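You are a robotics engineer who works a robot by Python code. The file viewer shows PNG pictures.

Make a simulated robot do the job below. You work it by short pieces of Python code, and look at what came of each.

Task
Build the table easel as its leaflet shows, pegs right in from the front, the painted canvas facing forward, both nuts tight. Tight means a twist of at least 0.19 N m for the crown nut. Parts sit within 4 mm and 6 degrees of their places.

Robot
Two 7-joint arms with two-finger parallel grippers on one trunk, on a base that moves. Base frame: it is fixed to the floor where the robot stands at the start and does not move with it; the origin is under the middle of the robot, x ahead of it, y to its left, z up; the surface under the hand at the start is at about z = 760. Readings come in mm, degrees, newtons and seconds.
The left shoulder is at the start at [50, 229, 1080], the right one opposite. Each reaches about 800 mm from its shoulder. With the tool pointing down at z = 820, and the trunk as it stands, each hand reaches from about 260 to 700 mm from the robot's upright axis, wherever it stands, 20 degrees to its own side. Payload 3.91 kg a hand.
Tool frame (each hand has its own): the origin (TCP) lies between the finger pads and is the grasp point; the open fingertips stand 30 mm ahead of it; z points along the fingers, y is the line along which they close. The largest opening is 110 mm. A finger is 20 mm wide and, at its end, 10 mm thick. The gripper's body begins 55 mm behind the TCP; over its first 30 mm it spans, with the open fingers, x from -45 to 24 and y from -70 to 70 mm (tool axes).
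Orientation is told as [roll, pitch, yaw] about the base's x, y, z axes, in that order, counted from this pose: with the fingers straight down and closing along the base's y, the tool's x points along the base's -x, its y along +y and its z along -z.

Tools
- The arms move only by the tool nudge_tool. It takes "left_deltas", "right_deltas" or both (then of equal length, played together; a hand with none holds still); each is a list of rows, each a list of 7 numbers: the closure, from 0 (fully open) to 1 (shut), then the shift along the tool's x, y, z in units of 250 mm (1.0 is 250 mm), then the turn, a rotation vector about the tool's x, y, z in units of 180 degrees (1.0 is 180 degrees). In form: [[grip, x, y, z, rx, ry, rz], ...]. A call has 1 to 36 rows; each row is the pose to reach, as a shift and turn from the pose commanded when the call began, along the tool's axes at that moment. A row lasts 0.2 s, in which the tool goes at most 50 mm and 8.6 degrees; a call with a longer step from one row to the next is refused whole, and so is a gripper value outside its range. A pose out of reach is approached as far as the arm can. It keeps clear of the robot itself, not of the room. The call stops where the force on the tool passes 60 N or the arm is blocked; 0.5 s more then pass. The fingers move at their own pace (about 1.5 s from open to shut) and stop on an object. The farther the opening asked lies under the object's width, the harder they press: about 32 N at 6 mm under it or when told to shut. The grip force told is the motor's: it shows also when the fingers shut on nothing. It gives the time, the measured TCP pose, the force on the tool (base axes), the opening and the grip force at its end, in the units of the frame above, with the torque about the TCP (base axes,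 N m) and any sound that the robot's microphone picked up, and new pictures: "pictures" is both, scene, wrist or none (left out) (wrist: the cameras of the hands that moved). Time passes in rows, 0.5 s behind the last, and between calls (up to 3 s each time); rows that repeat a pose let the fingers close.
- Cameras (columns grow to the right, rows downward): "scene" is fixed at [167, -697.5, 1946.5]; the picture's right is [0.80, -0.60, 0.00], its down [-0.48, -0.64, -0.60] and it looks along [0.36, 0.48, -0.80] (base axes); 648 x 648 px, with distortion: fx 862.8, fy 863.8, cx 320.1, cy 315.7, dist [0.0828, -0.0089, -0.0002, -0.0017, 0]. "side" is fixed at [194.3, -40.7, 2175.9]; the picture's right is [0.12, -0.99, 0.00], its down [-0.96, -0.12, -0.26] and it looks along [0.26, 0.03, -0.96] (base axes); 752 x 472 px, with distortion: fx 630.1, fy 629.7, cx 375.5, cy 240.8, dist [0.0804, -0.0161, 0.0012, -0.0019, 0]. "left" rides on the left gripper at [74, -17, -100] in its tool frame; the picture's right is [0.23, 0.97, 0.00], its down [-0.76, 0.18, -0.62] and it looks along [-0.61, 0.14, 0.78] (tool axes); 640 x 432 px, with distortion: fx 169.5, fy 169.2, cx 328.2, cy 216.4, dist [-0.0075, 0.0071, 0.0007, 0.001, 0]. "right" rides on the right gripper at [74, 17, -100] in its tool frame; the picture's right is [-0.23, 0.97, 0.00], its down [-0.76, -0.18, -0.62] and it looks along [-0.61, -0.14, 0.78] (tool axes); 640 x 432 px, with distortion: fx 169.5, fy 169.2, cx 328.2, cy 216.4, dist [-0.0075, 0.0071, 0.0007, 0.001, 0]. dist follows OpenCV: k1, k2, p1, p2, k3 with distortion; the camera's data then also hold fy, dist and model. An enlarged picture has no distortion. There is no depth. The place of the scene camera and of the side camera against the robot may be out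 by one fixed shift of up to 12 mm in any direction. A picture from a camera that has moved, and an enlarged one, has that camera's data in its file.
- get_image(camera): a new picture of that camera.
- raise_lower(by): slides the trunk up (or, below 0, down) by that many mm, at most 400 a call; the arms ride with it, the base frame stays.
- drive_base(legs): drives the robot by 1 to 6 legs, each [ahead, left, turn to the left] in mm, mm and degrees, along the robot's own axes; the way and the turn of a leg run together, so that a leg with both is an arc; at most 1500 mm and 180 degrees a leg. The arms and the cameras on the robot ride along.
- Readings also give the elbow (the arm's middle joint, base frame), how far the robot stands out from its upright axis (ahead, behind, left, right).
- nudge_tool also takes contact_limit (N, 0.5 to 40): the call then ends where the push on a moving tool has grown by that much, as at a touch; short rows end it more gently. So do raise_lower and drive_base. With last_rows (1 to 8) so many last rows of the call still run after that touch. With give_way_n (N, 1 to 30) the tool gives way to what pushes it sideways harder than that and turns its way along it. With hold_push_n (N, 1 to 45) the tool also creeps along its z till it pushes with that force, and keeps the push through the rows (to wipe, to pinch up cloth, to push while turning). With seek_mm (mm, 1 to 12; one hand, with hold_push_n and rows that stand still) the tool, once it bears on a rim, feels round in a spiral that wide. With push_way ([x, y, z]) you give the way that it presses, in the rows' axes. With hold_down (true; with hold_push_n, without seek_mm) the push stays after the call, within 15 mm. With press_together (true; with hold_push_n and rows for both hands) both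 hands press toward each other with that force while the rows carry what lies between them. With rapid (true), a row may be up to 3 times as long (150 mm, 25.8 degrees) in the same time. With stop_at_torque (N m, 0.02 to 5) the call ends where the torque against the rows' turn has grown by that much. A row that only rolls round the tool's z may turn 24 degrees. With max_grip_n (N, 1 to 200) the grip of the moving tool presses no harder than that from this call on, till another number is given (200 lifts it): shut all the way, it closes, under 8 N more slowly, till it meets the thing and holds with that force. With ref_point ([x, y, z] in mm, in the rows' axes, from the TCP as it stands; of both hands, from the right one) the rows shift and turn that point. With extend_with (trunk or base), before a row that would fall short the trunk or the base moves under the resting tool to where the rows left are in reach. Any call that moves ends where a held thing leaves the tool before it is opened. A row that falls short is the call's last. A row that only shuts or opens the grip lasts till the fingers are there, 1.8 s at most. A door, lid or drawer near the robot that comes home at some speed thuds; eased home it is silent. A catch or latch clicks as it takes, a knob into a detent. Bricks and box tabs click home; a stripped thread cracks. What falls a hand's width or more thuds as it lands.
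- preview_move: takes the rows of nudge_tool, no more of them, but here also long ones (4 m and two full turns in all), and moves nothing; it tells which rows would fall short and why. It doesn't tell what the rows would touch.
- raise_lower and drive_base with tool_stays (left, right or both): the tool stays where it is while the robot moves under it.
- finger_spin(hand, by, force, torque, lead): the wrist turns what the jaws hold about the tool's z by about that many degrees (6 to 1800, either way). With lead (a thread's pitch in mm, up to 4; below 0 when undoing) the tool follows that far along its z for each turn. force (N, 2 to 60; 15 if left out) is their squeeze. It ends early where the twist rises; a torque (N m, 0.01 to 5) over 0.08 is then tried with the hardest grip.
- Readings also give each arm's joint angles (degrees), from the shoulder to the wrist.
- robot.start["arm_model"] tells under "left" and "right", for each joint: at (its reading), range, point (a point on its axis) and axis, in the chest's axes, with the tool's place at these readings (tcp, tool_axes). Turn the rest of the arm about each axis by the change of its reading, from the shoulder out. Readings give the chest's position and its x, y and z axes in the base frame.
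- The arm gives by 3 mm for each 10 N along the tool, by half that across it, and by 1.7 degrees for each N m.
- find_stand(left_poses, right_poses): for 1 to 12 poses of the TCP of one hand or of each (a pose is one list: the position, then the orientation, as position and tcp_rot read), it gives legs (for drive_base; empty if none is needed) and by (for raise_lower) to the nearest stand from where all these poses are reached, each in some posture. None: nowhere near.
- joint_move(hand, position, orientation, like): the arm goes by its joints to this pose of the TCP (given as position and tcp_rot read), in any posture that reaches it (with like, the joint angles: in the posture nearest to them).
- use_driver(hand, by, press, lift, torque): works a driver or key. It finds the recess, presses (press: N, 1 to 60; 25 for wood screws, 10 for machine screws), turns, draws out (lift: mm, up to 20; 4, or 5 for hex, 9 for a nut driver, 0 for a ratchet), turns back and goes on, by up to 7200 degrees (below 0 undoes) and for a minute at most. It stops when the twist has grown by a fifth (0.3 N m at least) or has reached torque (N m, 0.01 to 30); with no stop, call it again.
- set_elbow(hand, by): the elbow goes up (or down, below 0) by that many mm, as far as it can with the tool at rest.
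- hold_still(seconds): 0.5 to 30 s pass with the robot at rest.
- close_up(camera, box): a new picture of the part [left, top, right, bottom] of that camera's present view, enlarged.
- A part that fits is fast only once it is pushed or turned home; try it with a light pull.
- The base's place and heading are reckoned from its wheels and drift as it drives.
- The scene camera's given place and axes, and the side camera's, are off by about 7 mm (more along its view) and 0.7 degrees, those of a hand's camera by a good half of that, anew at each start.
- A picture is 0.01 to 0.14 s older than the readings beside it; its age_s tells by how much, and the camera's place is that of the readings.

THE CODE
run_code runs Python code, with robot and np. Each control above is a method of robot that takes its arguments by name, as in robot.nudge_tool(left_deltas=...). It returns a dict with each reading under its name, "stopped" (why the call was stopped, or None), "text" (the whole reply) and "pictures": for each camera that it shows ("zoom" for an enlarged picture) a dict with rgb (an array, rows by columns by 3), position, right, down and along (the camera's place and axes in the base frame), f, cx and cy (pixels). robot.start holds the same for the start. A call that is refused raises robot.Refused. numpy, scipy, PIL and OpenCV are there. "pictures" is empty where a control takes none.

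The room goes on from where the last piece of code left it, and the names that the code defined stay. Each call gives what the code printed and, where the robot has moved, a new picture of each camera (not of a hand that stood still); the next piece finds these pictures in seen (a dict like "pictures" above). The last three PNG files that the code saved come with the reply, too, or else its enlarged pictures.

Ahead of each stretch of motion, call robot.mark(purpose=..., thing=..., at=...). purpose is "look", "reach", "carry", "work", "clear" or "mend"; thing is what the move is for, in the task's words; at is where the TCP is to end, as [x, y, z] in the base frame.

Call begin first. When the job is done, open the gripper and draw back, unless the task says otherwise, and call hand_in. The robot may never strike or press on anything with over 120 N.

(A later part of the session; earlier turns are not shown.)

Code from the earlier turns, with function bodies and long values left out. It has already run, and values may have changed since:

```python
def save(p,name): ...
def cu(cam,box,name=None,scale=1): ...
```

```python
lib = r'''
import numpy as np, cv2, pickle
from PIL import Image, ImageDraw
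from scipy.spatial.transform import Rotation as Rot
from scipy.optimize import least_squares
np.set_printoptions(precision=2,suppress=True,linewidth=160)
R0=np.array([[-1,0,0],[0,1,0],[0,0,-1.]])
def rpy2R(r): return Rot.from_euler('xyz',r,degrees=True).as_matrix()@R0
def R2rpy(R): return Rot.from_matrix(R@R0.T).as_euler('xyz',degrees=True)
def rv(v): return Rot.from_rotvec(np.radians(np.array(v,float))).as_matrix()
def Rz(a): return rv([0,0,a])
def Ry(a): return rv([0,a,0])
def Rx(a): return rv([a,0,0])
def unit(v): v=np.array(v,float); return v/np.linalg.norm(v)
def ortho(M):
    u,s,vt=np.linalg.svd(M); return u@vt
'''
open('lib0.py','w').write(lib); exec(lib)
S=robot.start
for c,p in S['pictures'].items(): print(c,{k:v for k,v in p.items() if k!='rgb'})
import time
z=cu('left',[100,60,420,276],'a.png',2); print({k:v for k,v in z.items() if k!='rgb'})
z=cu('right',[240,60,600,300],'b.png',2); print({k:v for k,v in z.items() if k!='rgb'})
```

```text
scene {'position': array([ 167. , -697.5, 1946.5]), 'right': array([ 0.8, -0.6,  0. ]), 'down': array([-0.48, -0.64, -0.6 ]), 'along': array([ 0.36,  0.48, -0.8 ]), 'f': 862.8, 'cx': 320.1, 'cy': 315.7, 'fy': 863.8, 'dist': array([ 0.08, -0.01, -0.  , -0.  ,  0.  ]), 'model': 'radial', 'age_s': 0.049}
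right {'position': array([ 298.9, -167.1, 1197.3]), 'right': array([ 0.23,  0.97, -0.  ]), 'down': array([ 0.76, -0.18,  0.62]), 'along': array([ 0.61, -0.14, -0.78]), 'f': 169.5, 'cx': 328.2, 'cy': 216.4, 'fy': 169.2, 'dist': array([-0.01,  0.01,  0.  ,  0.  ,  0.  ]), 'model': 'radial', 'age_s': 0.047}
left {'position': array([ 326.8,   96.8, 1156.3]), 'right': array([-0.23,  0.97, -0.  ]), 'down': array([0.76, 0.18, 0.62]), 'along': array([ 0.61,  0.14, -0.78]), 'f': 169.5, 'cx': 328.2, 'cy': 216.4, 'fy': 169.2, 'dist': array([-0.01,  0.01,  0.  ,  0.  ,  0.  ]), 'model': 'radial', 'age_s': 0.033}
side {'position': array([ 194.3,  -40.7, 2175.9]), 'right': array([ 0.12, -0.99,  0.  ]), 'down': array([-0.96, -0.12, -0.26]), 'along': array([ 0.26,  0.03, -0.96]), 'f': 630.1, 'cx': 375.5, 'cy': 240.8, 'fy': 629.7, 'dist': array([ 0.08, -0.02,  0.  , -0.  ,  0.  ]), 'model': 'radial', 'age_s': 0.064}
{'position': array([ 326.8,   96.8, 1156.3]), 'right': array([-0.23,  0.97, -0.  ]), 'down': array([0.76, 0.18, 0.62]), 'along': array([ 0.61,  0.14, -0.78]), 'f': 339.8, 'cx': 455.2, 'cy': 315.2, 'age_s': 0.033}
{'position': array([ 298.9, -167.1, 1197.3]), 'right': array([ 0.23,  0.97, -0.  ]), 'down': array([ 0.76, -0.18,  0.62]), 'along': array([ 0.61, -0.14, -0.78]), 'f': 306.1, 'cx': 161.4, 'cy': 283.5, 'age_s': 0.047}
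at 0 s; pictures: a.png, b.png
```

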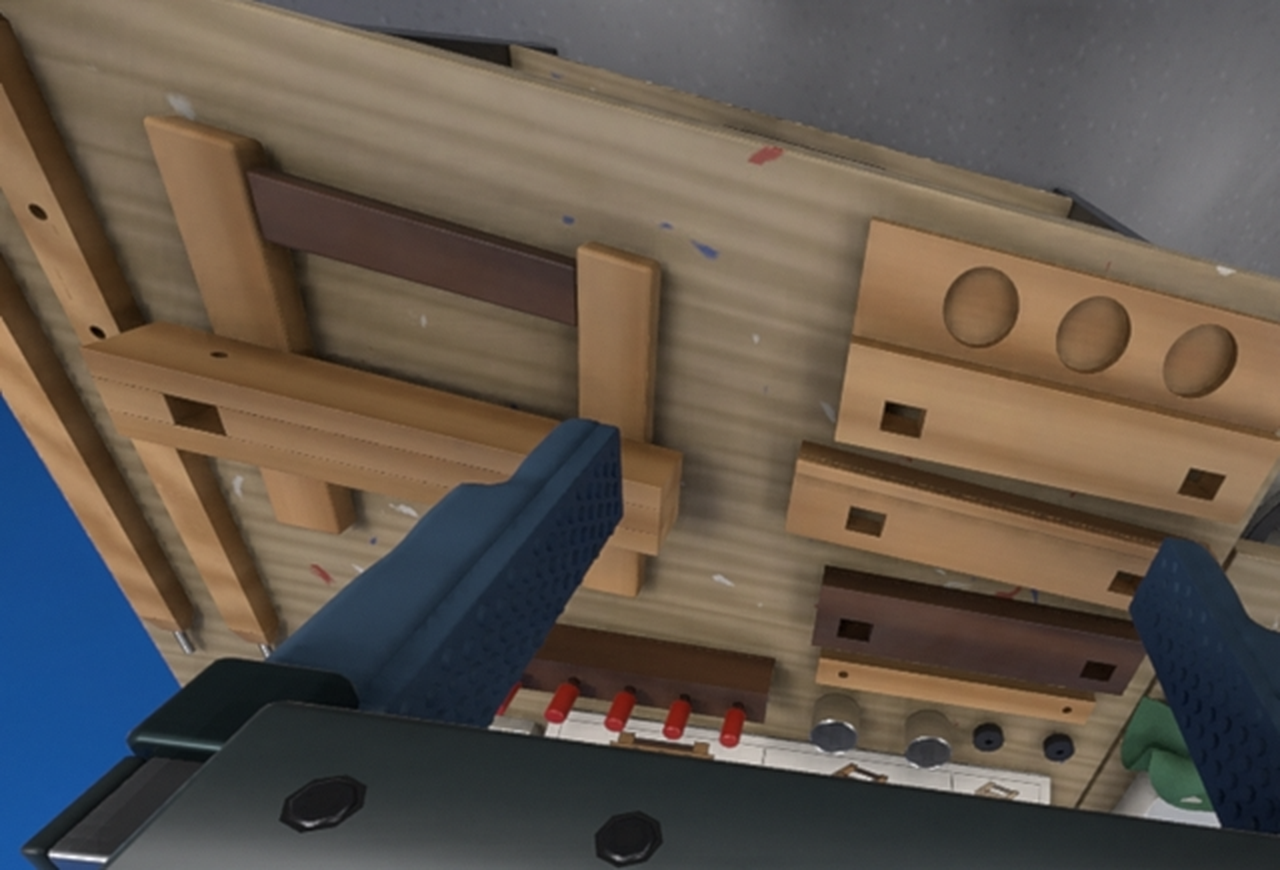

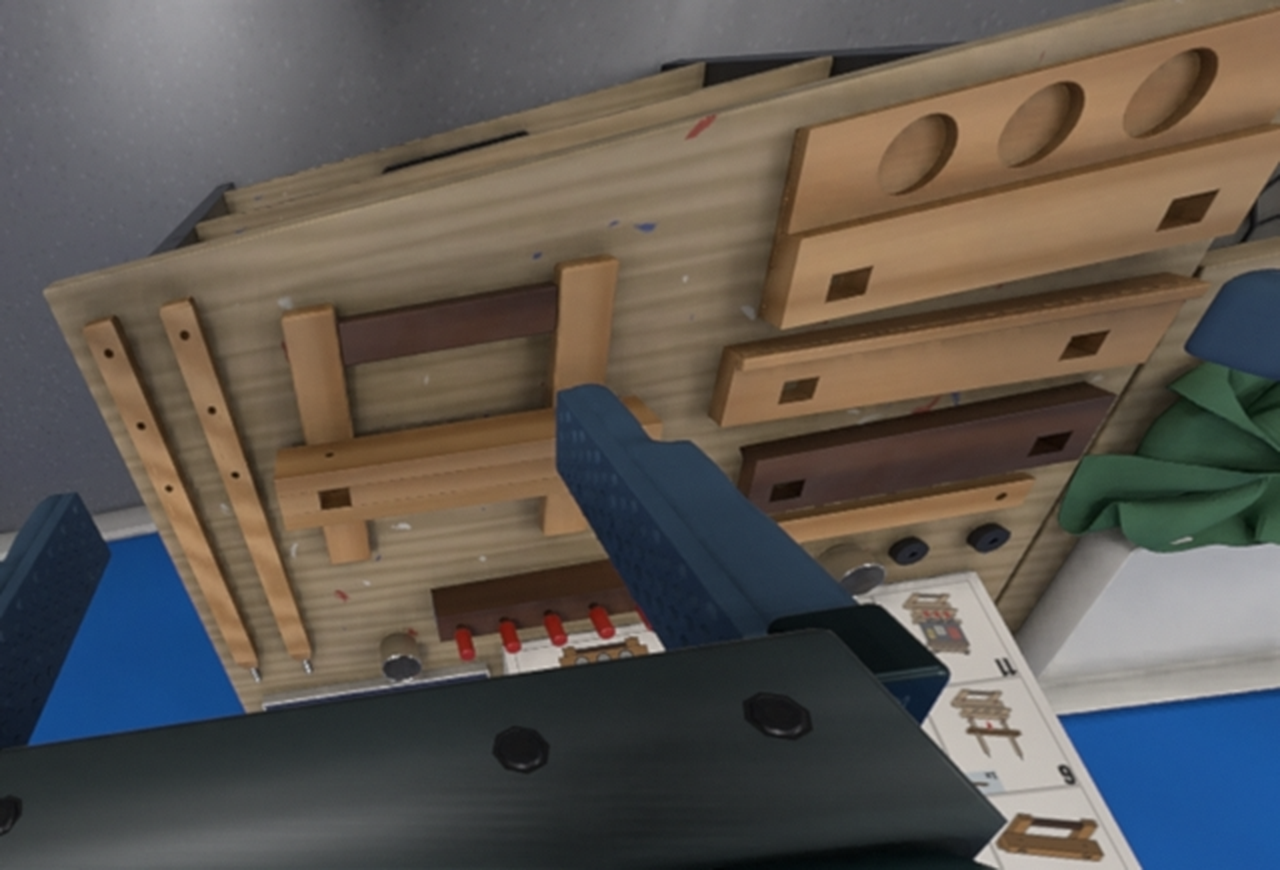

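```python
lib = r'''
SIZE={'scene':(648,648),'side':(752,472),'left':(640,432),'right':(640,432)}
def camaxes(p): return ortho(np.array([p['right'],p['down'],p['along']]).T)
class Snap: pass
def projraw(p,P):
    P=np.atleast_2d(P); q=(P-p['position'])@camaxes(p)
    return np.c_[p['f']*q[:,0]/q[:,2]+p['cx'],p['f']*q[:,1]/q[:,2]+p['cy']]
def snap(cam,box=None,k=6,name=None):
    W,H=SIZE[cam]
    if box is None: box=[0,0,W,H]
    box=[max(0,box[0]),max(0,box[1]),min(W,box[2]),min(H,box[3])]
    tw,th=W/k,H/k
    nx=max(1,int(np.ceil((box[2]-box[0]-tw*.08)/(tw*.92)))); ny=max(1,int(np.ceil((box[3]-box[1]-th*.08)/(th*.92))))
    xs=np.linspace(box[0],box[2]-tw,nx) if nx>1 else [(box[0]+box[2]-tw)/2]
    ys=np.linspace(box[1],box[3]-th,ny) if ny>1 else [(box[1]+box[3]-th)/2]
    tiles=[]
    for y in ys:
        for x in xs:
            x=min(max(x,0),W-tw); y=min(max(y,0),H-th)
            tiles.append(robot.close_up(camera=cam,box=[float(x),float(y),float(x+tw),float(y+th)])['pictures']['zoom'])
    f=float(np.mean([t['f'] for t in tiles]))
    x0=min(-t['cx']/t['f'] for t in tiles)*f; x1=max((W-1-t['cx'])/t['f'] for t in tiles)*f
    y0=min(-t['cy']/t['f'] for t in tiles)*f; y1=max((H-1-t['cy'])/t['f'] for t in tiles)*f
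    w,h=int(x1-x0)+1,int(y1-y0)+1
    acc=np.zeros((h,w,3),np.float32); wt=np.zeros((h,w),np.float32)
    wm=np.minimum.outer(np.minimum(np.arange(H),np.arange(H)[::-1]),np.minimum(np.arange(W),np.arange(W)[::-1])).astype(np.float32); wm=np.clip(wm,0.01,20)
    for t in tiles:
        s=f/t['f']; tx=-x0-s*t['cx']; ty=-y0-s*t['cy']
        ix,iy=max(0,int(tx)),max(0,int(ty)); ww=min(w-ix,int(W*s)+2); hh=min(h-iy,int(H*s)+2)
        M=np.array([[s,0,tx-ix],[0,s,ty-iy]])
        a=cv2.warpAffine(t['rgb'],M,(ww,hh),flags=cv2.INTER_CUBIC,borderMode=cv2.BORDER_REPLICATE).astype(np.float32); b=cv2.warpAffine(wm,M,(ww,hh))
        acc[iy:iy+hh,ix:ix+ww]+=a*b[...,None]; wt[iy:iy+hh,ix:ix+ww]+=b
    s=Snap(); s.cam=cam; s.rgb=np.clip(acc/np.maximum(wt,1e-6)[...,None],0,255).astype(np.uint8); s.f=f; s.cx=-x0; s.cy=-y0
    s.p0=np.array(tiles[0]['position'],float); s.R0=camaxes(tiles[0]); s.st={k:v for k,v in ST.items() if k not in('pictures','text','arm_model')}
    if name: SN[name]=s; s.name=name
    return s
def campose(s,cal=None):
    d=(CAL if cal is None else cal)[s.cam]
    p=s.p0+s.R0@d[:3]; R=s.R0@rv(d[3:6])
    if s.cam in('scene','side'): pass
    return p,R
def proj(s,P,cal=None):
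    p,R=campose(s,cal); q=(np.atleast_2d(P)-p)@R
    z=np.maximum(q[:,2],1e-3)
    return np.c_[s.f*q[:,0]/z+s.cx,s.f*q[:,1]/z+s.cy]
def ray(s,uv,cal=None):
    p,R=campose(s,cal); return p,unit(R@np.array([(uv[0]-s.cx)/s.f,(uv[1]-s.cy)/s.f,1]))
def onplane(s,uv,z,n=(0,0,1)):
    p,d=ray(s,uv); n=np.array(n,float); return p+d*(z-p@n)/(d@n)
def tri(obs,cal=None):
    A=np.zeros((3,3)); b=np.zeros(3); L=[]
    for s,uv in obs:
        p,d=ray(s,uv,cal); M=np.eye(3)-np.outer(d,d); A+=M; b+=M@p; L.append((p,M))
    X=np.linalg.solve(A,b); return X,[float(np.linalg.norm(M@(X-p))) for p,M in L]
def crop(s,c,half,out=500,segs=None,pts=None,ticks=True,gain=1.0,col=(0,255,0)):
    c=np.array(c,float)
    if len(c)==3:
        p,R=campose(s); half=half*s.f/((c-p)@R[:,2]); c=proj(s,c)[0]
    k=out/(2*half); x0,y0=c[0]-half,c[1]-half
    M=np.array([[k,0,-k*x0],[0,k,-k*y0]])
    src=s.rgb
    if k<0.7: src=cv2.GaussianBlur(src,(0,0),0.4/k)
    im=cv2.warpAffine(src,M,(out,out),flags=cv2.INTER_CUBIC)
    if gain!=1: im=(255*np.clip(im/255.,0,1)**(1/gain)).astype(np.uint8)
    im=np.ascontiguousarray(im)
    T=lambda uv:(int(round((uv[0]-x0)*k*16)),int(round((uv[1]-y0)*k*16)))
    if segs is not None:
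        for a,b in segs:
            u=proj(s,[a,b])
            if np.abs(u).max()<1e5: cv2.line(im,T(u[0]),T(u[1]),col,1,cv2.LINE_AA,4)
    if pts is not None:
        for P in pts:
            u=proj(s,P)[0] if len(P)==3 else P
            if np.abs(u).max()<1e5: cv2.circle(im,T(u),32,(255,0,255),-1,cv2.LINE_AA,4)
    if ticks:
        step=[q for q in (5,10,20,50,100,200,500,1000) if q*k>=55][0]
        for x in np.arange(np.ceil(x0/step)*step,x0+2*half,step):
            X=int(round((x-x0)*k)); cv2.line(im,(X,0),(X,8),(255,255,0),1); cv2.putText(im,str(int(x)),(X-15,20),0,0.38,(255,255,0),1,cv2.LINE_AA)
        for y in np.arange(np.ceil(y0/step)*step,y0+2*half,step):
            Y=int(round((y-y0)*k)); cv2.line(im,(0,Y),(8,Y),(255,255,0),1); cv2.putText(im,str(int(y)),(10,Y+4),0,0.38,(255,255,0),1,cv2.LINE_AA)
    return im
def rect(s,O,ex,ey,w,h,k=4,cal=None):
    # picture of the plane through O, right=ex, up=ey, w x h mm about O
    O=np.array(O,float); ex=np.array(ex,float); ey=np.array(ey,float)
    W,H=int(w*k),int(h*k)
    c=np.array([[0,0],[W,0],[W,H],[0,H]],np.float32)
    P=[O+ex*(u-W/2)/k-ey*(v-H/2)/k for u,v in c]
    uv=proj(s,P,cal).astype(np.float32)
    return cv2.warpPerspective(s.rgb,cv2.getPerspectiveTransform(c,uv),(W,H),flags=cv2.INTER_CUBIC|cv2.WARP_INVERSE_MAP)
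def grid(im,k,c0=(0,0),sg=(1,1),step=10,lines=False):
    im=np.ascontiguousarray(im.copy()); H,W=im.shape[:2]; ov=im.copy()
    for i in range(-200,200):
        val=i*step
        X=W/2+(val-c0[0])*sg[0]*k
        if 0<=X<W:
            X=int(round(X)); cv2.line(ov,(X,0),(X,H if lines else 8),(255,255,0),1)
            if step*k>=35 or i%2==0: cv2.putText(im,str(val),(X-12,20),0,0.36,(255,255,0),1,cv2.LINE_AA); cv2.putText(ov,str(val),(X-12,20),0,0.36,(255,255,0),1,cv2.LINE_AA)
        Y=H/2-(val-c0[1])*sg[1]*k
        if 0<=Y<H:
            Y=int(round(Y)); cv2.line(ov,(0,Y),(W if lines else 8,Y),(255,255,0),1)
            cv2.putText(im,str(val),(10,Y+4),0,0.36,(255,255,0),1,cv2.LINE_AA); cv2.putText(ov,str(val),(10,Y+4),0,0.36,(255,255,0),1,cv2.LINE_AA)
    return cv2.addWeighted(im,0.65,ov,0.35,0) if lines else ov
def top(s,x,y,z,w,h,k=4,step=10,lines=False):
    return grid(rect(s,[x,y,z],[0,-1,0],[1,0,0],w,h,k),k,(y,x),(-1,1),step,lines)
def show(ims,name='a.png',cols=None):
    if not isinstance(ims,list): ims=[ims]
    cols=cols or len(ims); h=max(i.shape[0] for i in ims); w=max(i.shape[1] for i in ims); rows=(len(ims)+cols-1)//cols
    C=np.zeros((h*rows,w*cols,3),np.uint8)
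    for n,i in enumerate(ims): C[(n//cols)*h:(n//cols)*h+i.shape[0],(n%cols)*w:(n%cols)*w+i.shape[1]]=i
    Image.fromarray(C).save(name)
'''
open('lib1.py','w').write(lib); exec(lib)
ST=dict(robot.start); SN={}; CAL={c:np.zeros(6) for c in SIZE}
t0=time.time()
snap('scene',[50,170,620,648],6,'sc0'); snap('side',[195,80,565,360],6,'sd0'); snap('left',[0,0,480,280],6,'l0'); snap('right',[235,20,640,280],6,'r0')
print(time.time()-t0,{k:(s.rgb.shape,s.f) for k,s in SN.items()})
show(top(SN['sd0'],620,-50,760,860,660,1.5,50),'a.png')
show(top(SN['sc0'],620,-50,760,860,660,1.5,50),'b.png')
show([top(SN['l0'],620,-50,760,860,660,1.,50),top(SN['r0'],620,-50,760,860,660,1.,50)],'c.png')
```

```text
86.0801842212677 {'sc0': ((2860, 3415, 3), 5201.683333333333), 'sd0': ((1676, 2213, 3), 3782.15), 'l0': ((1674, 2810, 3), 1015.7360000000001), 'r0': ((1564, 2378, 3), 1017.0250000000002)}
at 0 s; pictures: a.png, b.png, c.png
```

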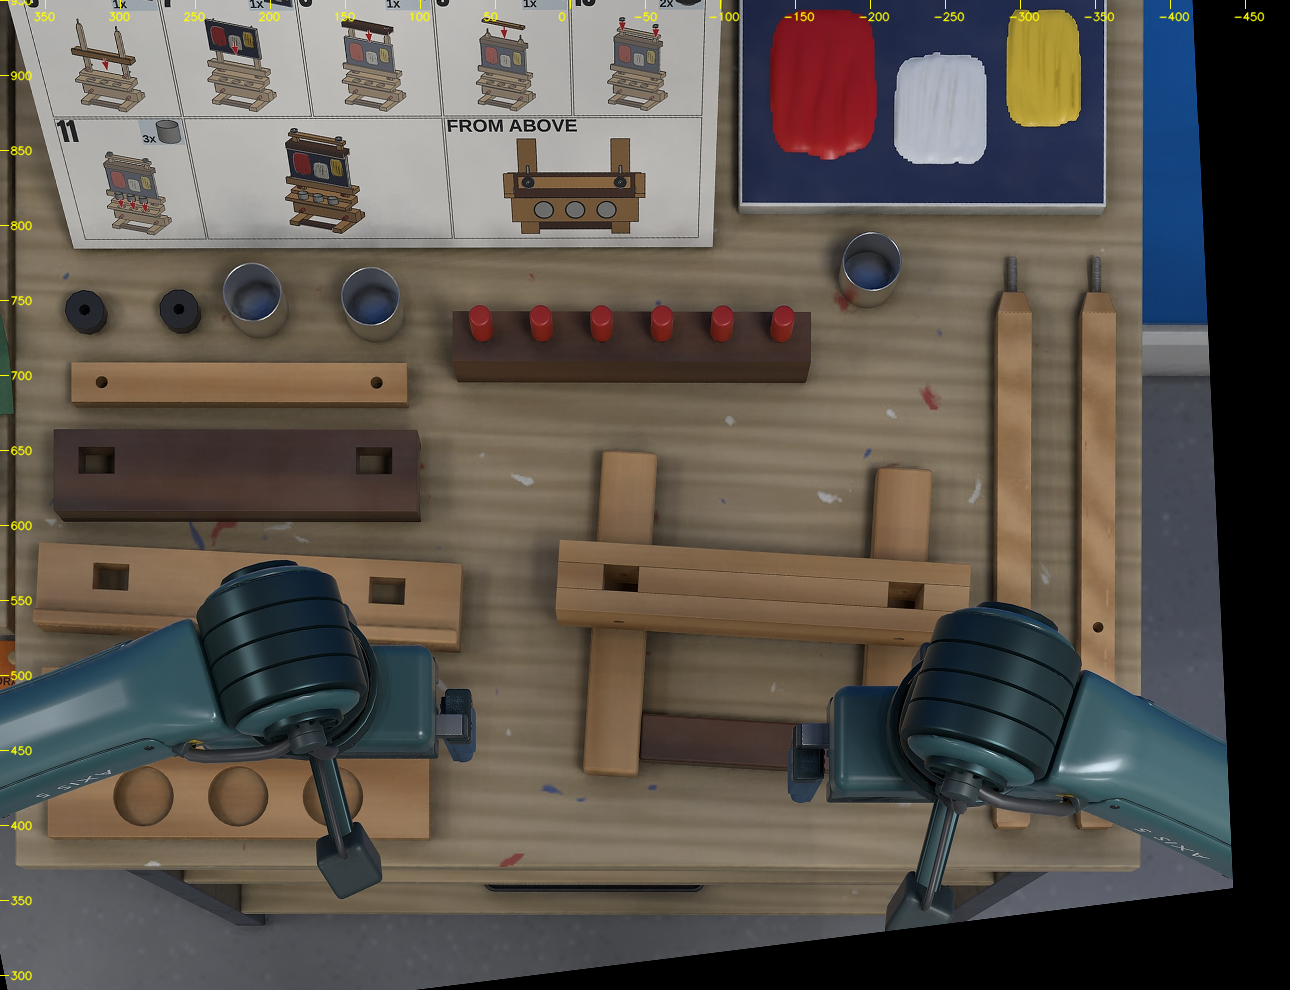

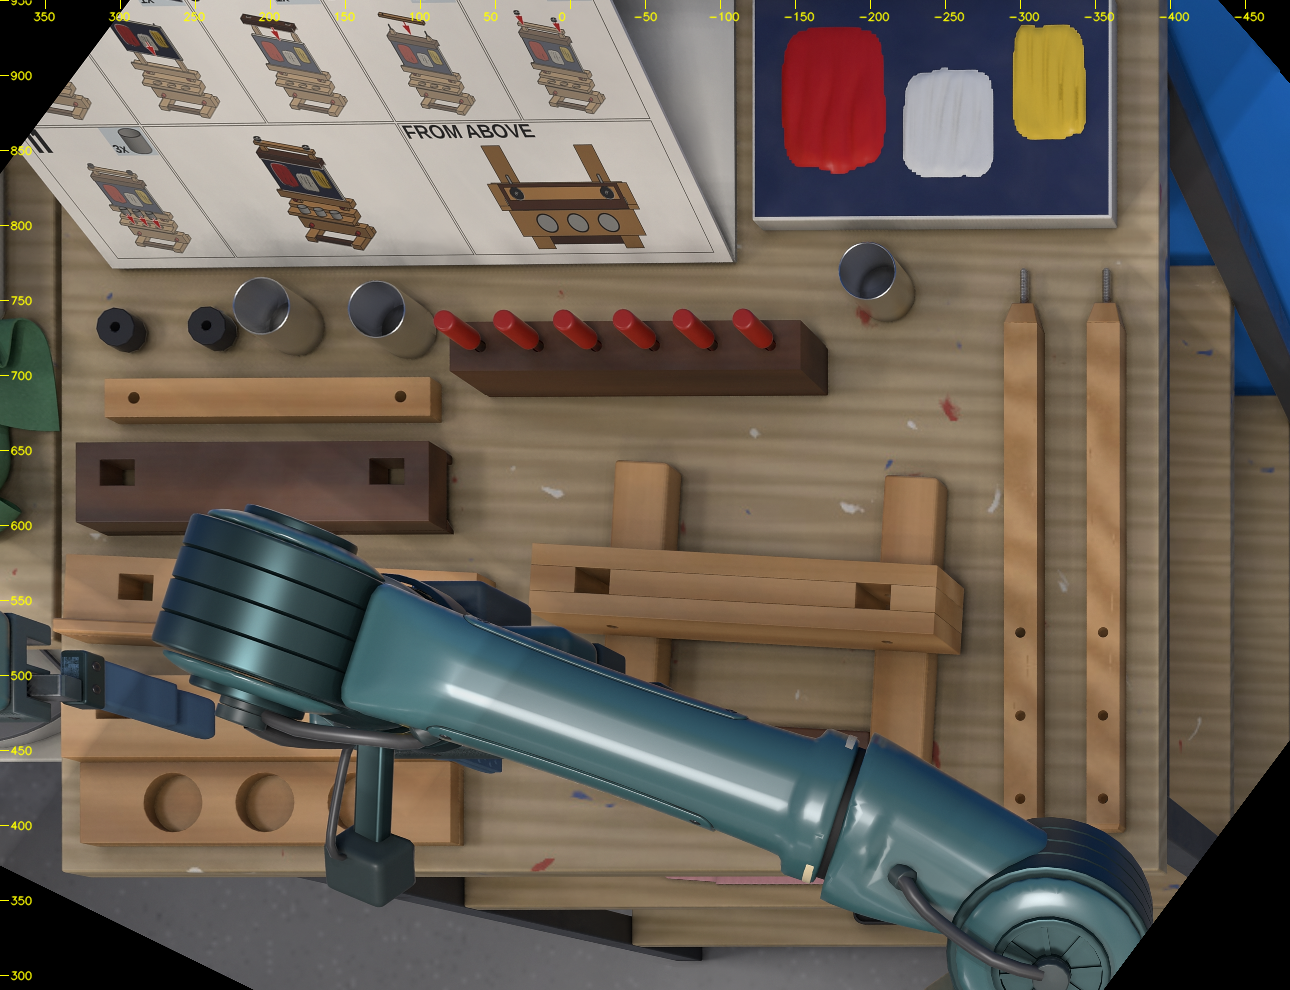

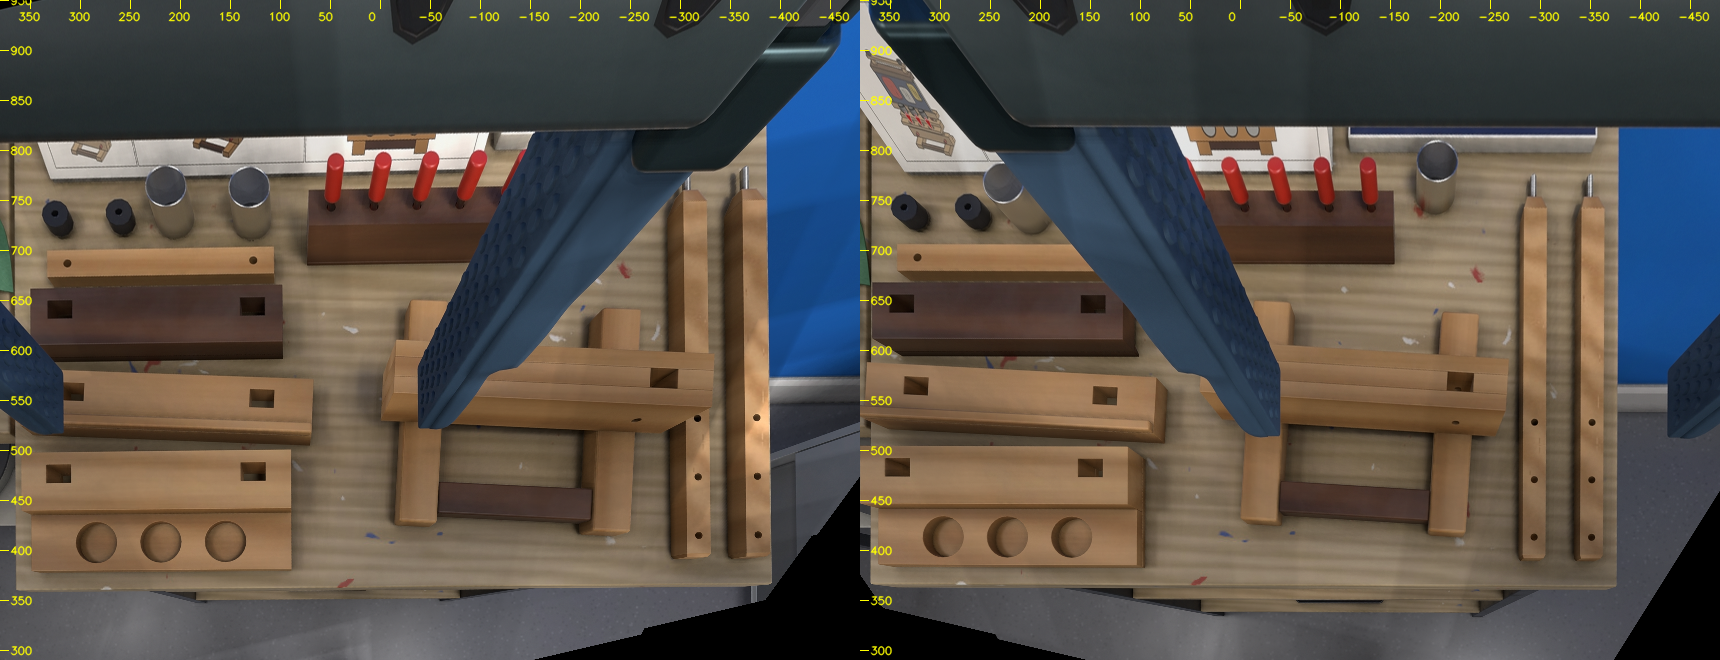

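```python
lib = r'''
def pre(im,k):
    g=im.astype(np.float32); g=cv2.GaussianBlur(g,(0,0),0.35*k); return g/(cv2.GaussianBlur(g,(0,0),6*k)+8)
def match(sa,P,sb,Pb=None,size=20,srch=25,k=3,ex=(0,-1,0),ey=(1,0,0)):
    ex=np.array(ex,float); ey=np.array(ey,float); Pb=np.array(P if Pb is None else Pb,float)
    m=12
    A=pre(rect(sa,P,ex,ey,size+2*m,size+2*m,k),k)[m*k:-m*k,m*k:-m*k]
    B=pre(rect(sb,Pb,ex,ey,size+2*srch+2*m,size+2*srch+2*m,k),k)[m*k:-m*k,m*k:-m*k]
    r=cv2.matchTemplate(B,A,cv2.TM_CCOEFF_NORMED); j,i=np.unravel_index(np.argmax(r),r.shape); sc=r[j,i]
    di=dj=0
    if 0<i<r.shape[1]-1: di=.5*(r[j,i-1]-r[j,i+1])/(r[j,i-1]-2*sc+r[j,i+1])
    if 0<j<r.shape[0]-1: dj=.5*(r[j-1,i]-r[j+1,i])/(r[j-1,i]-2*sc+r[j+1,i])
    Q=Pb+ex*((i+di)/k-srch)-ey*((j+dj)/k-srch)
    return proj(sb,Q)[0],float(sc),Q
'''
open('lib2.py','w').write(lib); exec(lib)
def px2w(u,v): return np.array([620+(495-v)/1.5,-50-(u-645)/1.5,760.])
spots=[(512,860),(552,790),(653,787),(508,732),(522,480),(729,421),(891,413),(930,398),(828,497),(976,491),(868,452),(939,332),(776,688),(66,276),(531,277),(724,501),(580,799),(843,299),(197,535),(482,455)]
off={'sc0':(-7,-17),'l0':(-6,-5),'r0':(-5,3)}
OBS={}
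for n,(u,v) in enumerate(spots):
    P=px2w(u,v); o=[('sd0',proj(SN['sd0'],P)[0])]; line=f'{n} {P[:2]} '
    for nm in off:
        uv,sc,Q=match(SN['sd0'],P,SN[nm],P+np.r_[off[nm],0],size=18,srch=14)
        line+=f'| {nm} {sc:.2f} {(Q-P)[:2]} '
        if sc>0.72: o.append((nm,uv))
    OBS[f't{n}']=o; print(line)
```

```text
0 [376.67  38.67] | sc0 0.93 [ -3.29 -20.53] | l0 0.61 [-10.65  -3.27] | r0 0.95 [-7.6   2.61] 
1 [423.33  12.  ] | sc0 0.80 [ -4.44 -19.53] | l0 1.00 [-9.33 -4.12] | r0 1.00 [-7.74  2.44] 
2 [425.33 -55.33] | sc0 0.36 [  0.6 -30.5] | l0 0.95 [-8.58 -4.84] | r0 0.95 [-7.77  2.74] 
3 [462.    41.33] | sc0 0.32 [  3.23 -22.2 ] | l0 0.99 [-9.75 -3.59] | r0 0.99 [-8.    2.21] 
4 [630.  32.] | sc0 1.00 [ -8.29 -20.03] | l0 0.99 [-9.78 -2.08] | r0 0.30 [-19.   -5.9] 
5 [ 669.33 -106.  ] | sc0 0.99 [ -8.23 -16.37] | l0 0.37 [-17.12  -7.17] | r0 0.99 [-9.24  2.47] 
6 [ 674.67 -214.  ] | sc0 1.00 [ -7.69 -13.86] | l0 0.60 [-5.83 -4.37] | r0 0.99 [-9.29  2.8 ] 
7 [ 684.67 -240.  ] | sc0 1.00 [ -7.64 -13.24] | l0 0.98 [-5.08 -4.27] | r0 0.99 [-9.2   2.89] 
8 [ 618.67 -172.  ] | sc0 1.00 [ -6.91 -14.96] | l0 0.86 [-6.42 -4.08] | r0 0.99 [-9.03  2.83] 
9 [ 622.67 -270.67] | sc0 0.52 [-13.04  -9.37] | l0 0.97 [-4.48 -6.03] | r0 0.99 [-8.99  3.11] 
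10 [ 648.67 -198.67] | sc0 0.86 [ -6.75 -14.4 ] | l0 0.80 [-6.27 -4.08] | r0 0.81 [-9.2   3.06] 
11 [ 728.67 -246.  ] | sc0 0.99 [ -8.38 -13.  ] | l0 0.27 [-20. -19.] | r0 0.98 [-9.48  3.01] 
12 [ 491.33 -137.33] | sc0 0.99 [ -4.7  -16.07] | l0 0.99 [-7.31 -5.05] | r0 0.98 [-8.39  2.84] 
13 [766. 336.] | sc0 0.81 [-12.18 -29.38] | l0 0.47 [-15.59   9.  ] | r0 0.36 [-0.15  9.01] 
14 [765.33  26.  ] | sc0 0.87 [-10.9  -19.61] | l0 0.71 [ 8.   -2.73] | r0 0.74 [9.   4.93] 
15 [ 616.   -102.67] | sc0 0.98 [ -7.39 -16.55] | l0 0.35 [8.   4.93] | r0 0.38 [-5.09 -8.75] 
16 [417.33  -6.67] | sc0 0.55 [ -4.04 -18.99] | l0 0.99 [-9.14 -4.39] | r0 0.99 [-7.7   2.47] 
17 [ 750.67 -182.  ] | sc0 0.74 [-10.64 -13.23] | l0 0.52 [-1.78  3.53] | r0 0.88 [-9.03  2.72] 
18 [593.33 248.67] | sc0 0.40 [  7.   -25.25] | l0 0.55 [  8.   -17.24] | r0 0.55 [-8.28  0.75] 
19 [646.67  58.67] | sc0 0.98 [ -8.86 -20.77] | l0 0.96 [-10.32  -1.94] | r0 0.24 [-12.74  -0.6 ]
at 0 s; pictures: none, as the robot has not moved
```

```python
def toolT(st,h): return np.array(st[h+'_position'],float),rpy2R(st[h+'_tcp_rot'])
def boxsegs(p,R,lo,hi):
    c=[np.array([x,y,z]) for x in (lo[0],hi[0]) for y in (lo[1],hi[1]) for z in (lo[2],hi[2])]
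    return [(p+R@c[i],p+R@c[j]) for i in range(8) for j in range(i+1,8) if bin(i^j).count('1')==1]
def fingsegs(st,h):
    p,R=toolT(st,h); o=st[h+'_opening']/2
    return boxsegs(p,R,(-10,o,-30),(10,o+10,30))+boxsegs(p,R,(-10,-o-10,-30),(10,-o,30))
ims=[]
for nm,h in (('l0','left'),('r0','right')):
    p,R=toolT(ST,h)
    for sg in (-1,1): ims.append(crop(SN[nm],p+R@np.array([0,sg*58,20]),32,600,fingsegs(ST,h),gain=1.6))
show(ims,'a.png',2)
ims=[]
for nm,h,sg in (('sd0','left',-1),('sd0','right',1),('sc0','left',-1),('sc0','right',1)):
    p,R=toolT(ST,h); ims.append(crop(SN[nm],p+R@np.array([0,sg*58,0]),55,600,fingsegs(ST,h),gain=1.6))
show(ims,'b.png',2)
```

```text
at 0 s; pictures: a.png, b.png
```

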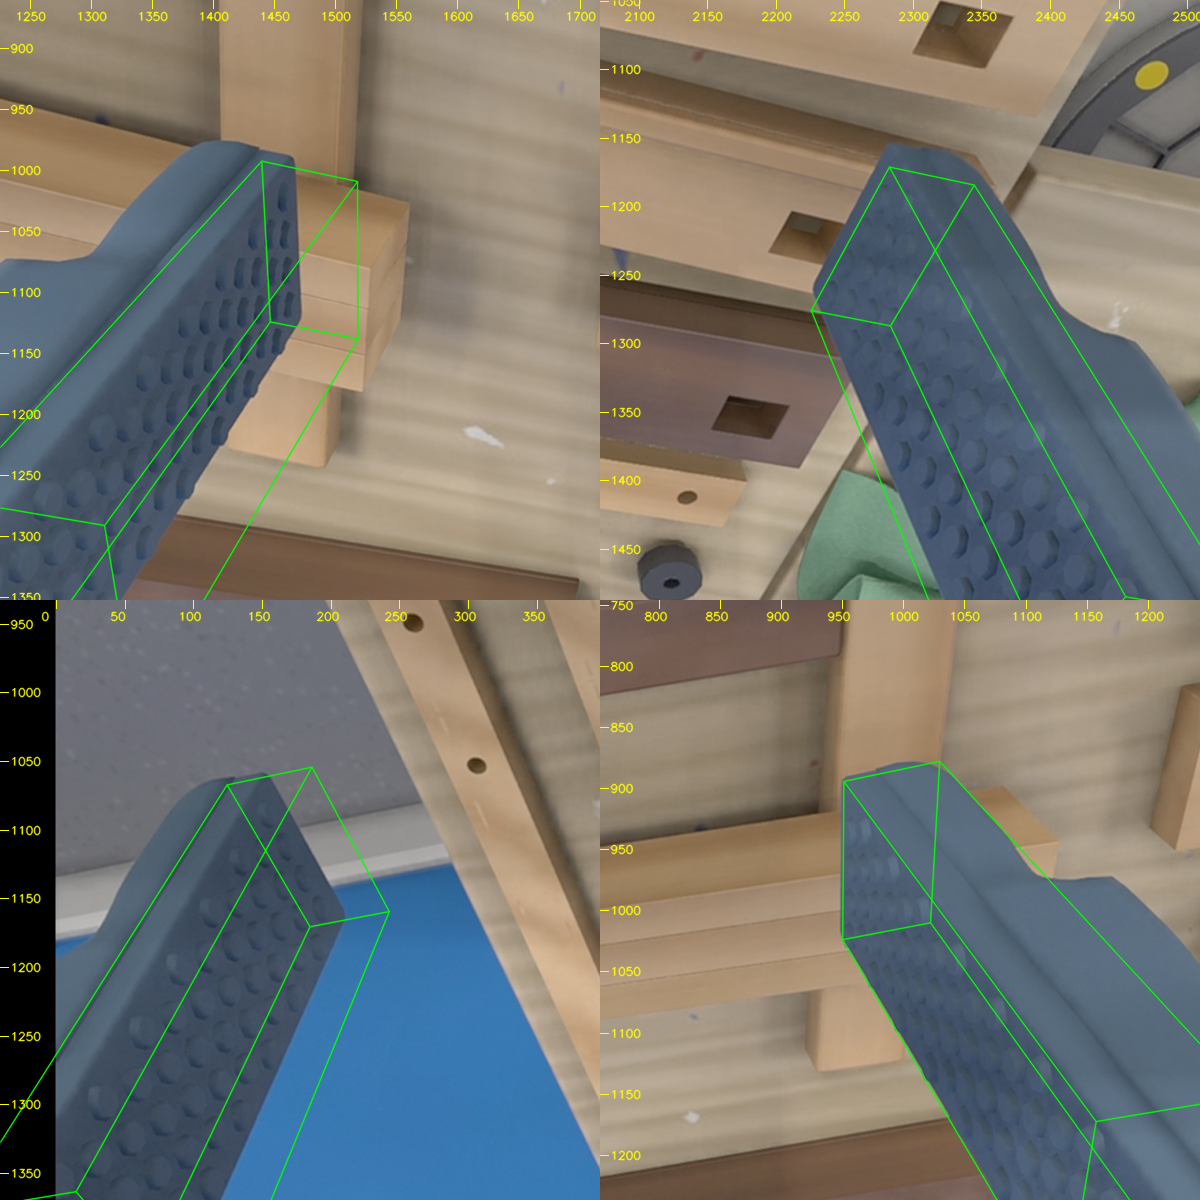

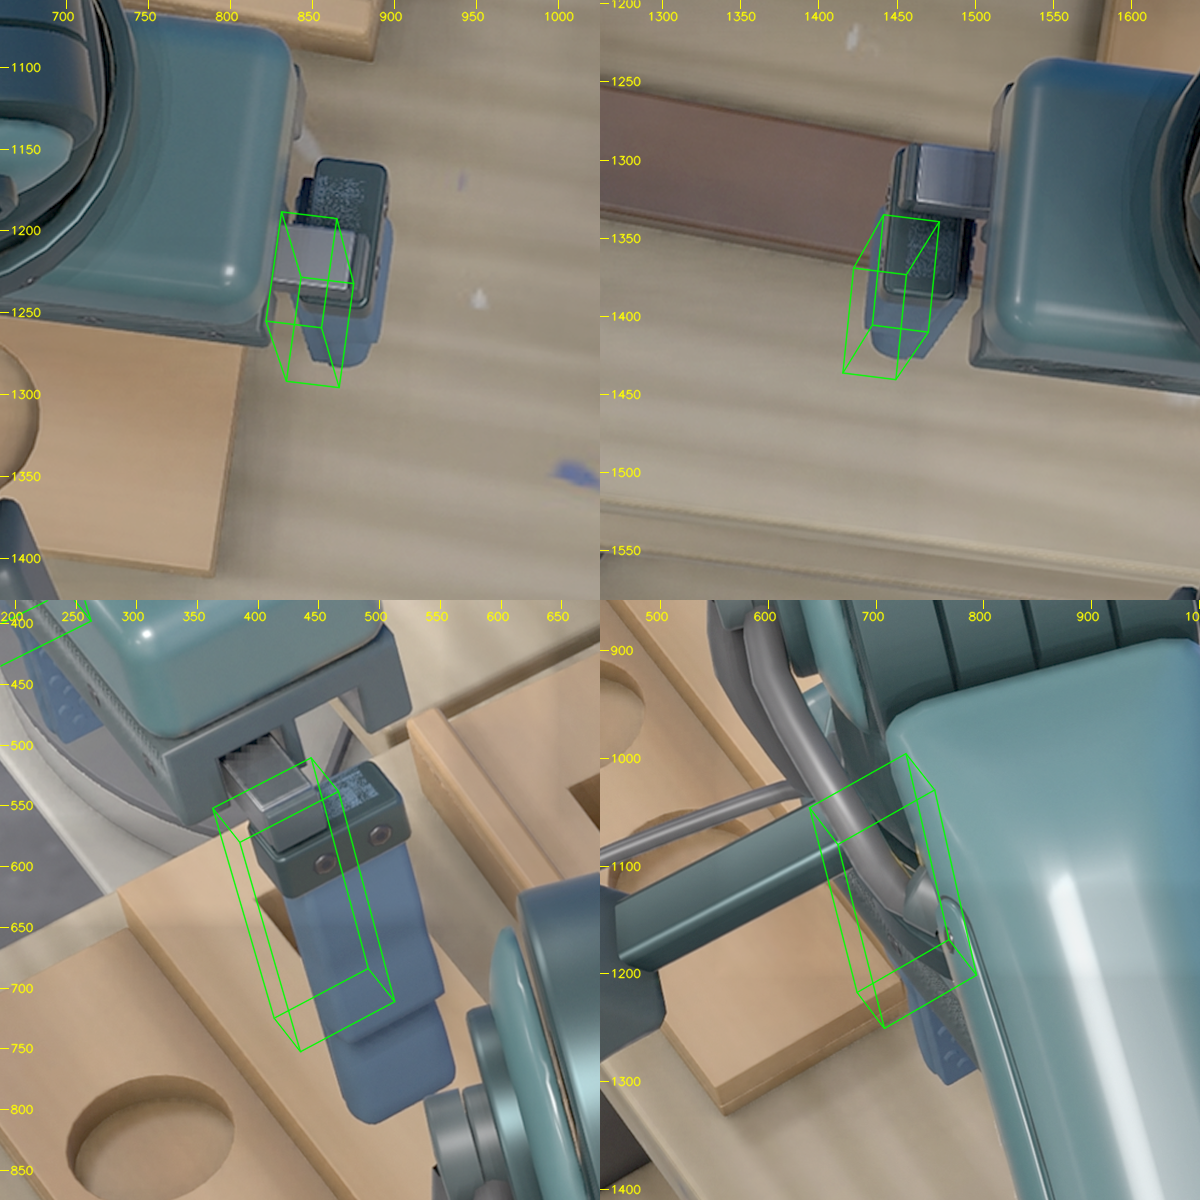

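```python
lib = r'''
CAMS=['scene','side','left','right']
def BA(verbose=True,robust=True):
    global CAL,ZT,PTS,FP,DSN
    names=[n for n,o in OBS.items() if len(o)>=2]
    hs=sorted({nm for n in names for nm,_ in OBS[n] if SN[nm].cam in('left','right')})
    keys=sorted({(SN[nm].cam,SN[nm].st['t']) for nm in hs})
    X0=np.array([tri([(SN[nm],uv) for nm,uv in OBS[n]])[0] for n in names])
    def unpack(x):
        cal={c:x[6*i:6*i+6] for i,c in enumerate(CAMS)}; zt=x[24]; fp=x[25:28]
        ds={k:x[28+6*i:34+6*i] for i,k in enumerate(keys)}
        return cal,zt,fp,ds,x[28+6*len(keys):].reshape(-1,3)
    by={}
    for i,n in enumerate(names):
        for nm,uv in OBS[n]: by.setdefault(nm,[]).append((i,uv))
    by={nm:(np.array([i for i,_ in v]),np.array([uv for _,uv in v])) for nm,v in by.items()}
    ti=[i for i,n in enumerate(names) if n[0]=='t']
    def res(x,split=False):
        cal,zt,fp,ds,X=unpack(x); r=[]; D={}
        for nm,(ii,uv) in by.items():
            s=SN[nm]; c2=dict(cal)
            if s.cam in('left','right'): c2[s.cam]=cal[s.cam]+ds[(s.cam,s.st['t'])]
            e=proj(s,X[ii],c2)-uv; D[nm]=e; r.append((e/0.8).ravel())
        for nm,h,sx,sy,uv,sig in FOBS:
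            s=SN[nm]; p,R=toolT(s.st,h)
            P=p+R@np.array([sx*(10+fp[0]),sy*(s.st[h+'_opening']/2+fp[1]),30+fp[2]])
            e=proj(s,P,cal)[0]-uv; D.setdefault('F',[]).append(e); r.append(e/sig)
        r.append((X[ti,2]-zt)/0.2)
        for c in CAMS: r.append(cal[c]/(np.array([9,9,10,.5,.5,.5]) if c in('scene','side') else np.array([2.5,2.5,3,.3,.3,.3])))
        for k in keys: r.append(ds[k]/np.array([.5,.5,.5,.08,.08,.08]))
        r.append(fp/np.array([.5,2,.7])); r.append([(zt-ZT0[0])/ZT0[1]])
        for n,ax,val,sig in XPRI: r.append([(X[names.index(n),ax]-val)/sig])
        return D if split else np.concatenate(r)
    x=np.r_[np.concatenate([CAL[c] for c in CAMS]),760,0,0,0,np.zeros(6*len(keys)),X0.ravel()]
    o=least_squares(res,x,loss='soft_l1' if robust else 'linear',f_scale=2,x_scale='jac')
    cal,ZT,FP,DSN,X=unpack(o.x); CAL={c:cal[c].copy() for c in CAMS}; PTS=dict(zip(names,X))
    if verbose:
        C=np.linalg.pinv(o.jac.T@o.jac); sd=np.sqrt(np.diag(C))
        for i,c in enumerate(CAMS): print(c,CAL[c],'sd',sd[6*i:6*i+6])
        print('ZT',ZT,sd[24],'FP',FP,sd[25:28],'pt sd',sd[-3:])
        for nm,e in res(o.x,True).items():
            e=np.array(e); print(nm,len(e),'rms',np.sqrt((e**2).mean()).round(2),'max',np.abs(e).max().round(1), names[by[nm][0][np.abs(e).max(1).argmax()]] if nm!='F' else e.round(1).tolist())
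        print({k:v for k,v in DSN.items()})
'''
open('lib3.py','w').write(lib); exec(lib)
for n in ['t1','t14','t17','t10']: OBS[n]=[o for o in OBS[n] if not (o[0]=='r0' and n=='t14') and not (n=='t17' and o[0]=='sc0') and not (n=='t1' and o[0]=='sc0')]
FOBS=[('l0','left',1,-1,(1467,989),2),('l0','left',-1,-1,(1472,1121),2),('l0','left',1,1,(2281,1154),2),('l0','left',-1,1,(2226,1262),2),
('r0','right',1,-1,(156,1058),2),('r0','right',-1,-1,(211,1163),2),('r0','right',1,1,(951,891),2),('r0','right',-1,1,(950,1024),2),
('sd0','left',1,-1,(851,1280),4),('sd0','right',1,1,(1467,1426),4),('sc0','left',1,1,(238,497),5),('sc0','right',1,1,(768,1304),5)]
ZT0=(760,3); XPRI=[]
BA()
```

```text
scene [-1.75 -1.05 -2.14  0.56 -0.5   0.34] sd [2.76 2.22 3.76 0.1  0.13 0.1 ]
side [-2.27 -1.47 11.8  -0.36 -0.12 -0.01] sd [3.44 4.28 3.39 0.2  0.15 0.11]
left [ 2.36  1.1   4.88 -0.26  0.18  0.64] sd [0.37 0.6  1.27 0.16 0.12 0.1 ]
right [ 1.9  -0.42  2.64  0.01  0.18 -0.04] sd [0.48 0.57 1.28 0.14 0.15 0.1 ]
ZT 761.2076696236747 1.9201703743026342 FP [-0.16  1.28 -0.2 ] [0.14 0.49 0.68] pt sd [1.67 0.82 1.93]
sd0 19 rms 0.25 max 0.9 t13
sc0 13 rms 0.28 max 0.9 t10
r0 14 rms 0.21 max 0.6 t17
l0 11 rms 0.27 max 1.0 t10
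F 12 rms 1.77 max 4.4 [[-0.6, -0.2], [0.3, 1.5], [1.1, -0.2], [-0.9, -0.8], [-1.4, -0.1], [2.0, -0.1], [0.1, 1.2], [-0.3, -1.7], [0.1, -3.9], [-2.8, -0.2], [4.4, -0.0], [-3.7, 1.9]]
{('left', 0.0): array([ 0.11, -0.1 ,  0.18, -0.01,  0.01,  0.06]), ('right', 0.0): array([ 0.01,  0.18, -0.03, -0.01,  0.01,  0.  ])}
at 0 s; pictures: none, as the robot has not moved
```

```python
def old2uv(u,v):
    return proj(SN['sd0'],px2w(u,v),{c:np.zeros(6) for c in CAMS})[0]
feats={'postB_h3':(1098,627,778),'crownL':(101,382,771),'crownR':(376,382,771),'clampL':(96,461,783),'clampR':(374,461,783),'ledgeL':(111,576,778),'ledgeR':(387,590,778),
'mortL':(621,578,825),'mortR':(906,595,825),'nutL':(85,309,776),'nutR':(179,309,776),'canv_red':(830,157,772),'canv_wh':(900,160,772),'canv_yel':(1075,122,772),'rackR':(810,312,805),'rackL':(453,312,805),'beamL':(559,541,825),'beamR':(970,566,825),
'footL':(604,452,778),'footR':(878,468,778),'trayFR':(429,835,772),'cup3':(871,261,795),'cup1':(252,292,795),'cup2':(370,296,795),'rec1':(143,795,772),'rec2':(238,795,772)}
for n,(u,v,z) in feats.items():
    uv=old2uv(u,v); line=n; o=[('sd0',uv)]
    size=44 if n[:3] in('cup','rec') else 30 if n[:4] in('clam','ledg','mort') else 14
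    for nm in ('sc0','l0','r0'):
        best=(-1,)
        for dz in np.arange(-12,12.1,3):
            P=onplane(SN['sd0'],uv,z+dz); q,sc,Q=match(SN['sd0'],P,SN[nm],size=size,srch=3,k=3)
            if sc>best[0]: best=(sc,q)
        X,e=tri([(SN['sd0'],uv),(SN[nm],best[1])]); line+=f' | {nm} {best[0]:.2f} {X.round(1)} e{e[0]:.1f}'
        if best[0]>0.85: o.append((nm,best[1]))
    print(line); feats[n]=(u,v,z)
    if n in('postB_h3','crownL','crownR','canv_red','canv_wh','canv_yel'): OBS['f'+n]=o
```

```text
postB_h3 | sc0 0.99 [ 520.4 -340.7  776.9] e0.1 | l0 0.97 [ 520.3 -340.3  778.4] e0.3 | r0 0.99 [ 520.5 -341.   775.9] e0.0
crownL | sc0 0.99 [680.6 310.7 773.2] e0.2 | l0 0.99 [681.1 311.  772.3] e0.1 | r0 0.98 [680.9 310.9 772.8] e0.2
crownR | sc0 0.99 [680.8 130.8 773.2] e0.2 | l0 0.99 [681.1 130.9 772.8] e0.0 | r0 0.39 [686.3 131.2 761.4] e1.6
clampL | sc0 0.65 [625.  310.7 786.4] e0.2 | l0 0.80 [625.5 311.  785.5] e0.1 | r0 0.80 [625.3 310.9 785.7] e0.1
clampR | sc0 0.50 [620.3 128.9 800. ] e0.7 | l0 0.74 [625.4 130.5 786.1] e0.0 | r0 0.60 [625.5 130.7 785.5] e0.1
ledgeL | sc0 0.97 [552.  302.3 781.1] e0.2 | l0 0.78 [552.6 302.7 779.4] e0.0 | r0 0.96 [552.2 302.5 780.5] e0.2
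ledgeR | sc0 0.20 [549.9 124.9 761. ] e1.6 | l0 0.95 [543.2 122.6 781.1] e0.1 | r0 0.94 [543.2 122.8 780.5] e0.1
mortL | sc0 0.95 [539.6 -29.8 826. ] e0.1 | l0 0.14 [544.9 -29.7 804.9] e0.0 | r0 0.17 [538.8 -30.9 833.2] e1.4
mortR | sc0 0.93 [ 529.2 -209.2  825.6] e0.1 | l0 0.95 [ 529.  -208.9  827.1] e0.2 | r0 0.94 [ 529.4 -209.3  824.5] e0.0
nutL | sc0 0.97 [727.3 320.5 775.7] e0.3 | l0 0.93 [727.9 320.9 774.7] e0.2 | r0 0.92 [727.5 320.6 775.4] e0.2
nutR | sc0 0.97 [727.3 259.1 775.8] e0.2 | l0 0.93 [727.8 259.4 775. ] e0.1 | r0 0.92 [727.6 259.2 775.4] e0.2
canv_red | sc0 0.73 [ 821.2 -164.5  787.8] e0.1 | l0 0.16 [ 831.5 -165.2  766.9] e1.5 | r0 0.40 [ 834.1 -167.4  759.1] e0.3
canv_wh | sc0 1.00 [ 824.6 -211.3  775.7] e0.0 | l0 0.35 [ 830.3 -211.5  765.5] e1.4 | r0 0.42 [ 832.8 -215.   757.8] e1.5
canv_yel | sc0 0.99 [ 849.3 -325.3  775.8] e0.0 | l0 0.27 [ 851.6 -324.2  774.3] e2.1 | r0 0.33 [ 845.5 -324.8  783.5] e1.1
rackR | sc0 0.72 [ 719.2 -151.3  793.7] e0.2 | l0 0.62 [ 718.8 -151.7  793. ] e0.6 | r0 0.93 [ 716.3 -150.6  800.5] e0.0
rackL | sc0 0.60 [717.6  78.3 797.8] e0.3 | l0 0.92 [716.2  78.2 800.8] e0.1 | r0 0.51 [712.4  78.6 808.1] e1.4
beamL | sc0 0.42 [556.9   8.9 841.8] e1.6 | l0 0.64 [562.6   9.1 826.9] e0.1 | r0 0.34 [560.5  10.6 828.7] e2.1
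beamR | sc0 0.45 [ 551.3 -252.2  807.2] e0.9 | l0 0.56 [ 546.1 -250.3  824.3] e1.7 | r0 0.36 [ 545.5 -246.6  833.4] e1.7
footL | sc0 0.71 [633.6 -18.4 778. ] e0.2 | l0 0.78 [632.2 -18.8 782.3] e0.4 | r0 0.60 [632.  -17.7 782.1] e0.9
footR | sc0 0.56 [ 625.7 -197.7  771.2] e0.1 | l0 0.77 [ 621.7 -196.7  782.3] e0.5 | r0 0.81 [ 628.5 -198.3  761.4] e0.5
trayFR | sc0 0.87 [384.5  96.  774.9] e0.2 | l0 0.98 [384.7  95.9 775.7] e0.0 | r0 0.84 [384.5  96.  774.6] e0.3
cup3 | sc0 0.58 [ 751.6 -190.4  793.7] e0.1 | l0 0.17 [ 751.2 -189.2  797.1] e1.3 | r0 0.64 [ 752.1 -190.5  792.7] e0.1
cup1 | sc0 0.59 [731.5 208.2 793.6] e0.2 | l0 0.57 [732.  208.5 792.9] e0.2 | r0 0.40 [731.8 208.3 793.2] e0.1
cup2 | sc0 0.63 [728.9 132.2 793.7] e0.2 | l0 0.60 [729.3 132.4 793.1] e0.1 | r0 0.18 [734.9 132.1 782.7] e2.1
rec1 | sc0 0.72 [410.7 283.1 774.7] e0.1 | l0 0.84 [410.8 283.2 774.3] e0.1 | r0 0.65 [410.9 283.2 774.1] e0.0
rec2 | sc0 0.77 [410.8 221.  774.5] e0.1 | l0 0.94 [411.  221.3 773.1] e0.1 | r0 0.74 [410.8 221.  774.1] e0.1
at 0 s; pictures: none, as the robot has not moved
```

```python
BA()
show([top(SN['sd0'],535,-120,825.7,300,90,4,10,True),top(SN['sc0'],535,-120,825.7,300,90,4,10,True)],'a.png',1)
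show([top(SN['sc0'],575,-313,777,110,400,3,10,True),top(SN['sd0'],575,-313,777,110,400,3,10,True),top(SN['r0'],575,-313,777,110,400,3,10,True)],'b.png')
def front(s,x,y,z,w,h,k=4,step=10,lines=False,yaw=0):
    return grid(rect(s,[x,y,z],Rz(yaw)@[0,-1,0],[0,0,1],w,h,k),k,(y,z),(-1,1),step,lines)
show([front(SN[n],511.5,-120.8,800,300,80,4,10,True,-3.3) for n in('l0','r0','sc0')],'c.png',1)
```

```text
scene [-2.34 -0.77 -2.43  0.58 -0.48  0.34] sd [2.25 2.07 3.31 0.09 0.11 0.1 ]
side [-2.48 -1.67 11.5  -0.36 -0.11 -0.02] sd [3.12 3.89 3.03 0.18 0.13 0.1 ]
left [ 2.33  1.04  4.91 -0.29  0.18  0.66] sd [0.34 0.58 1.24 0.15 0.11 0.1 ]
right [ 1.91 -0.39  2.66  0.03  0.18 -0.05] sd [0.36 0.56 1.25 0.13 0.12 0.09]
ZT 761.0486363427831 1.788703484432823 FP [-0.17  1.26 -0.21] [0.14 0.48 0.68] pt sd [2.32 1.31 1.93]
sd0 24 rms 0.26 max 1.3 t13
sc0 18 rms 0.27 max 0.9 t10
r0 16 rms 0.2 max 0.6 t17
l0 14 rms 0.26 max 1.1 t10
F 12 rms 1.71 max 4.4 [[-0.6, -0.0], [0.3, 1.6], [1.2, -0.2], [-0.8, -0.9], [-1.4, -0.2], [2.0, -0.1], [0.1, 1.2], [-0.3, -1.6], [0.3, -3.8], [-2.7, 0.0], [4.4, 0.1], [-3.1, 1.6]]
{('left', 0.0): array([ 0.1 , -0.15,  0.19, -0.01,  0.01,  0.06]), ('right', 0.0): array([ 0.01,  0.24, -0.04, -0.02,  0.01,  0.  ])}
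at 0 s; pictures: a.png, b.png, c.png
```

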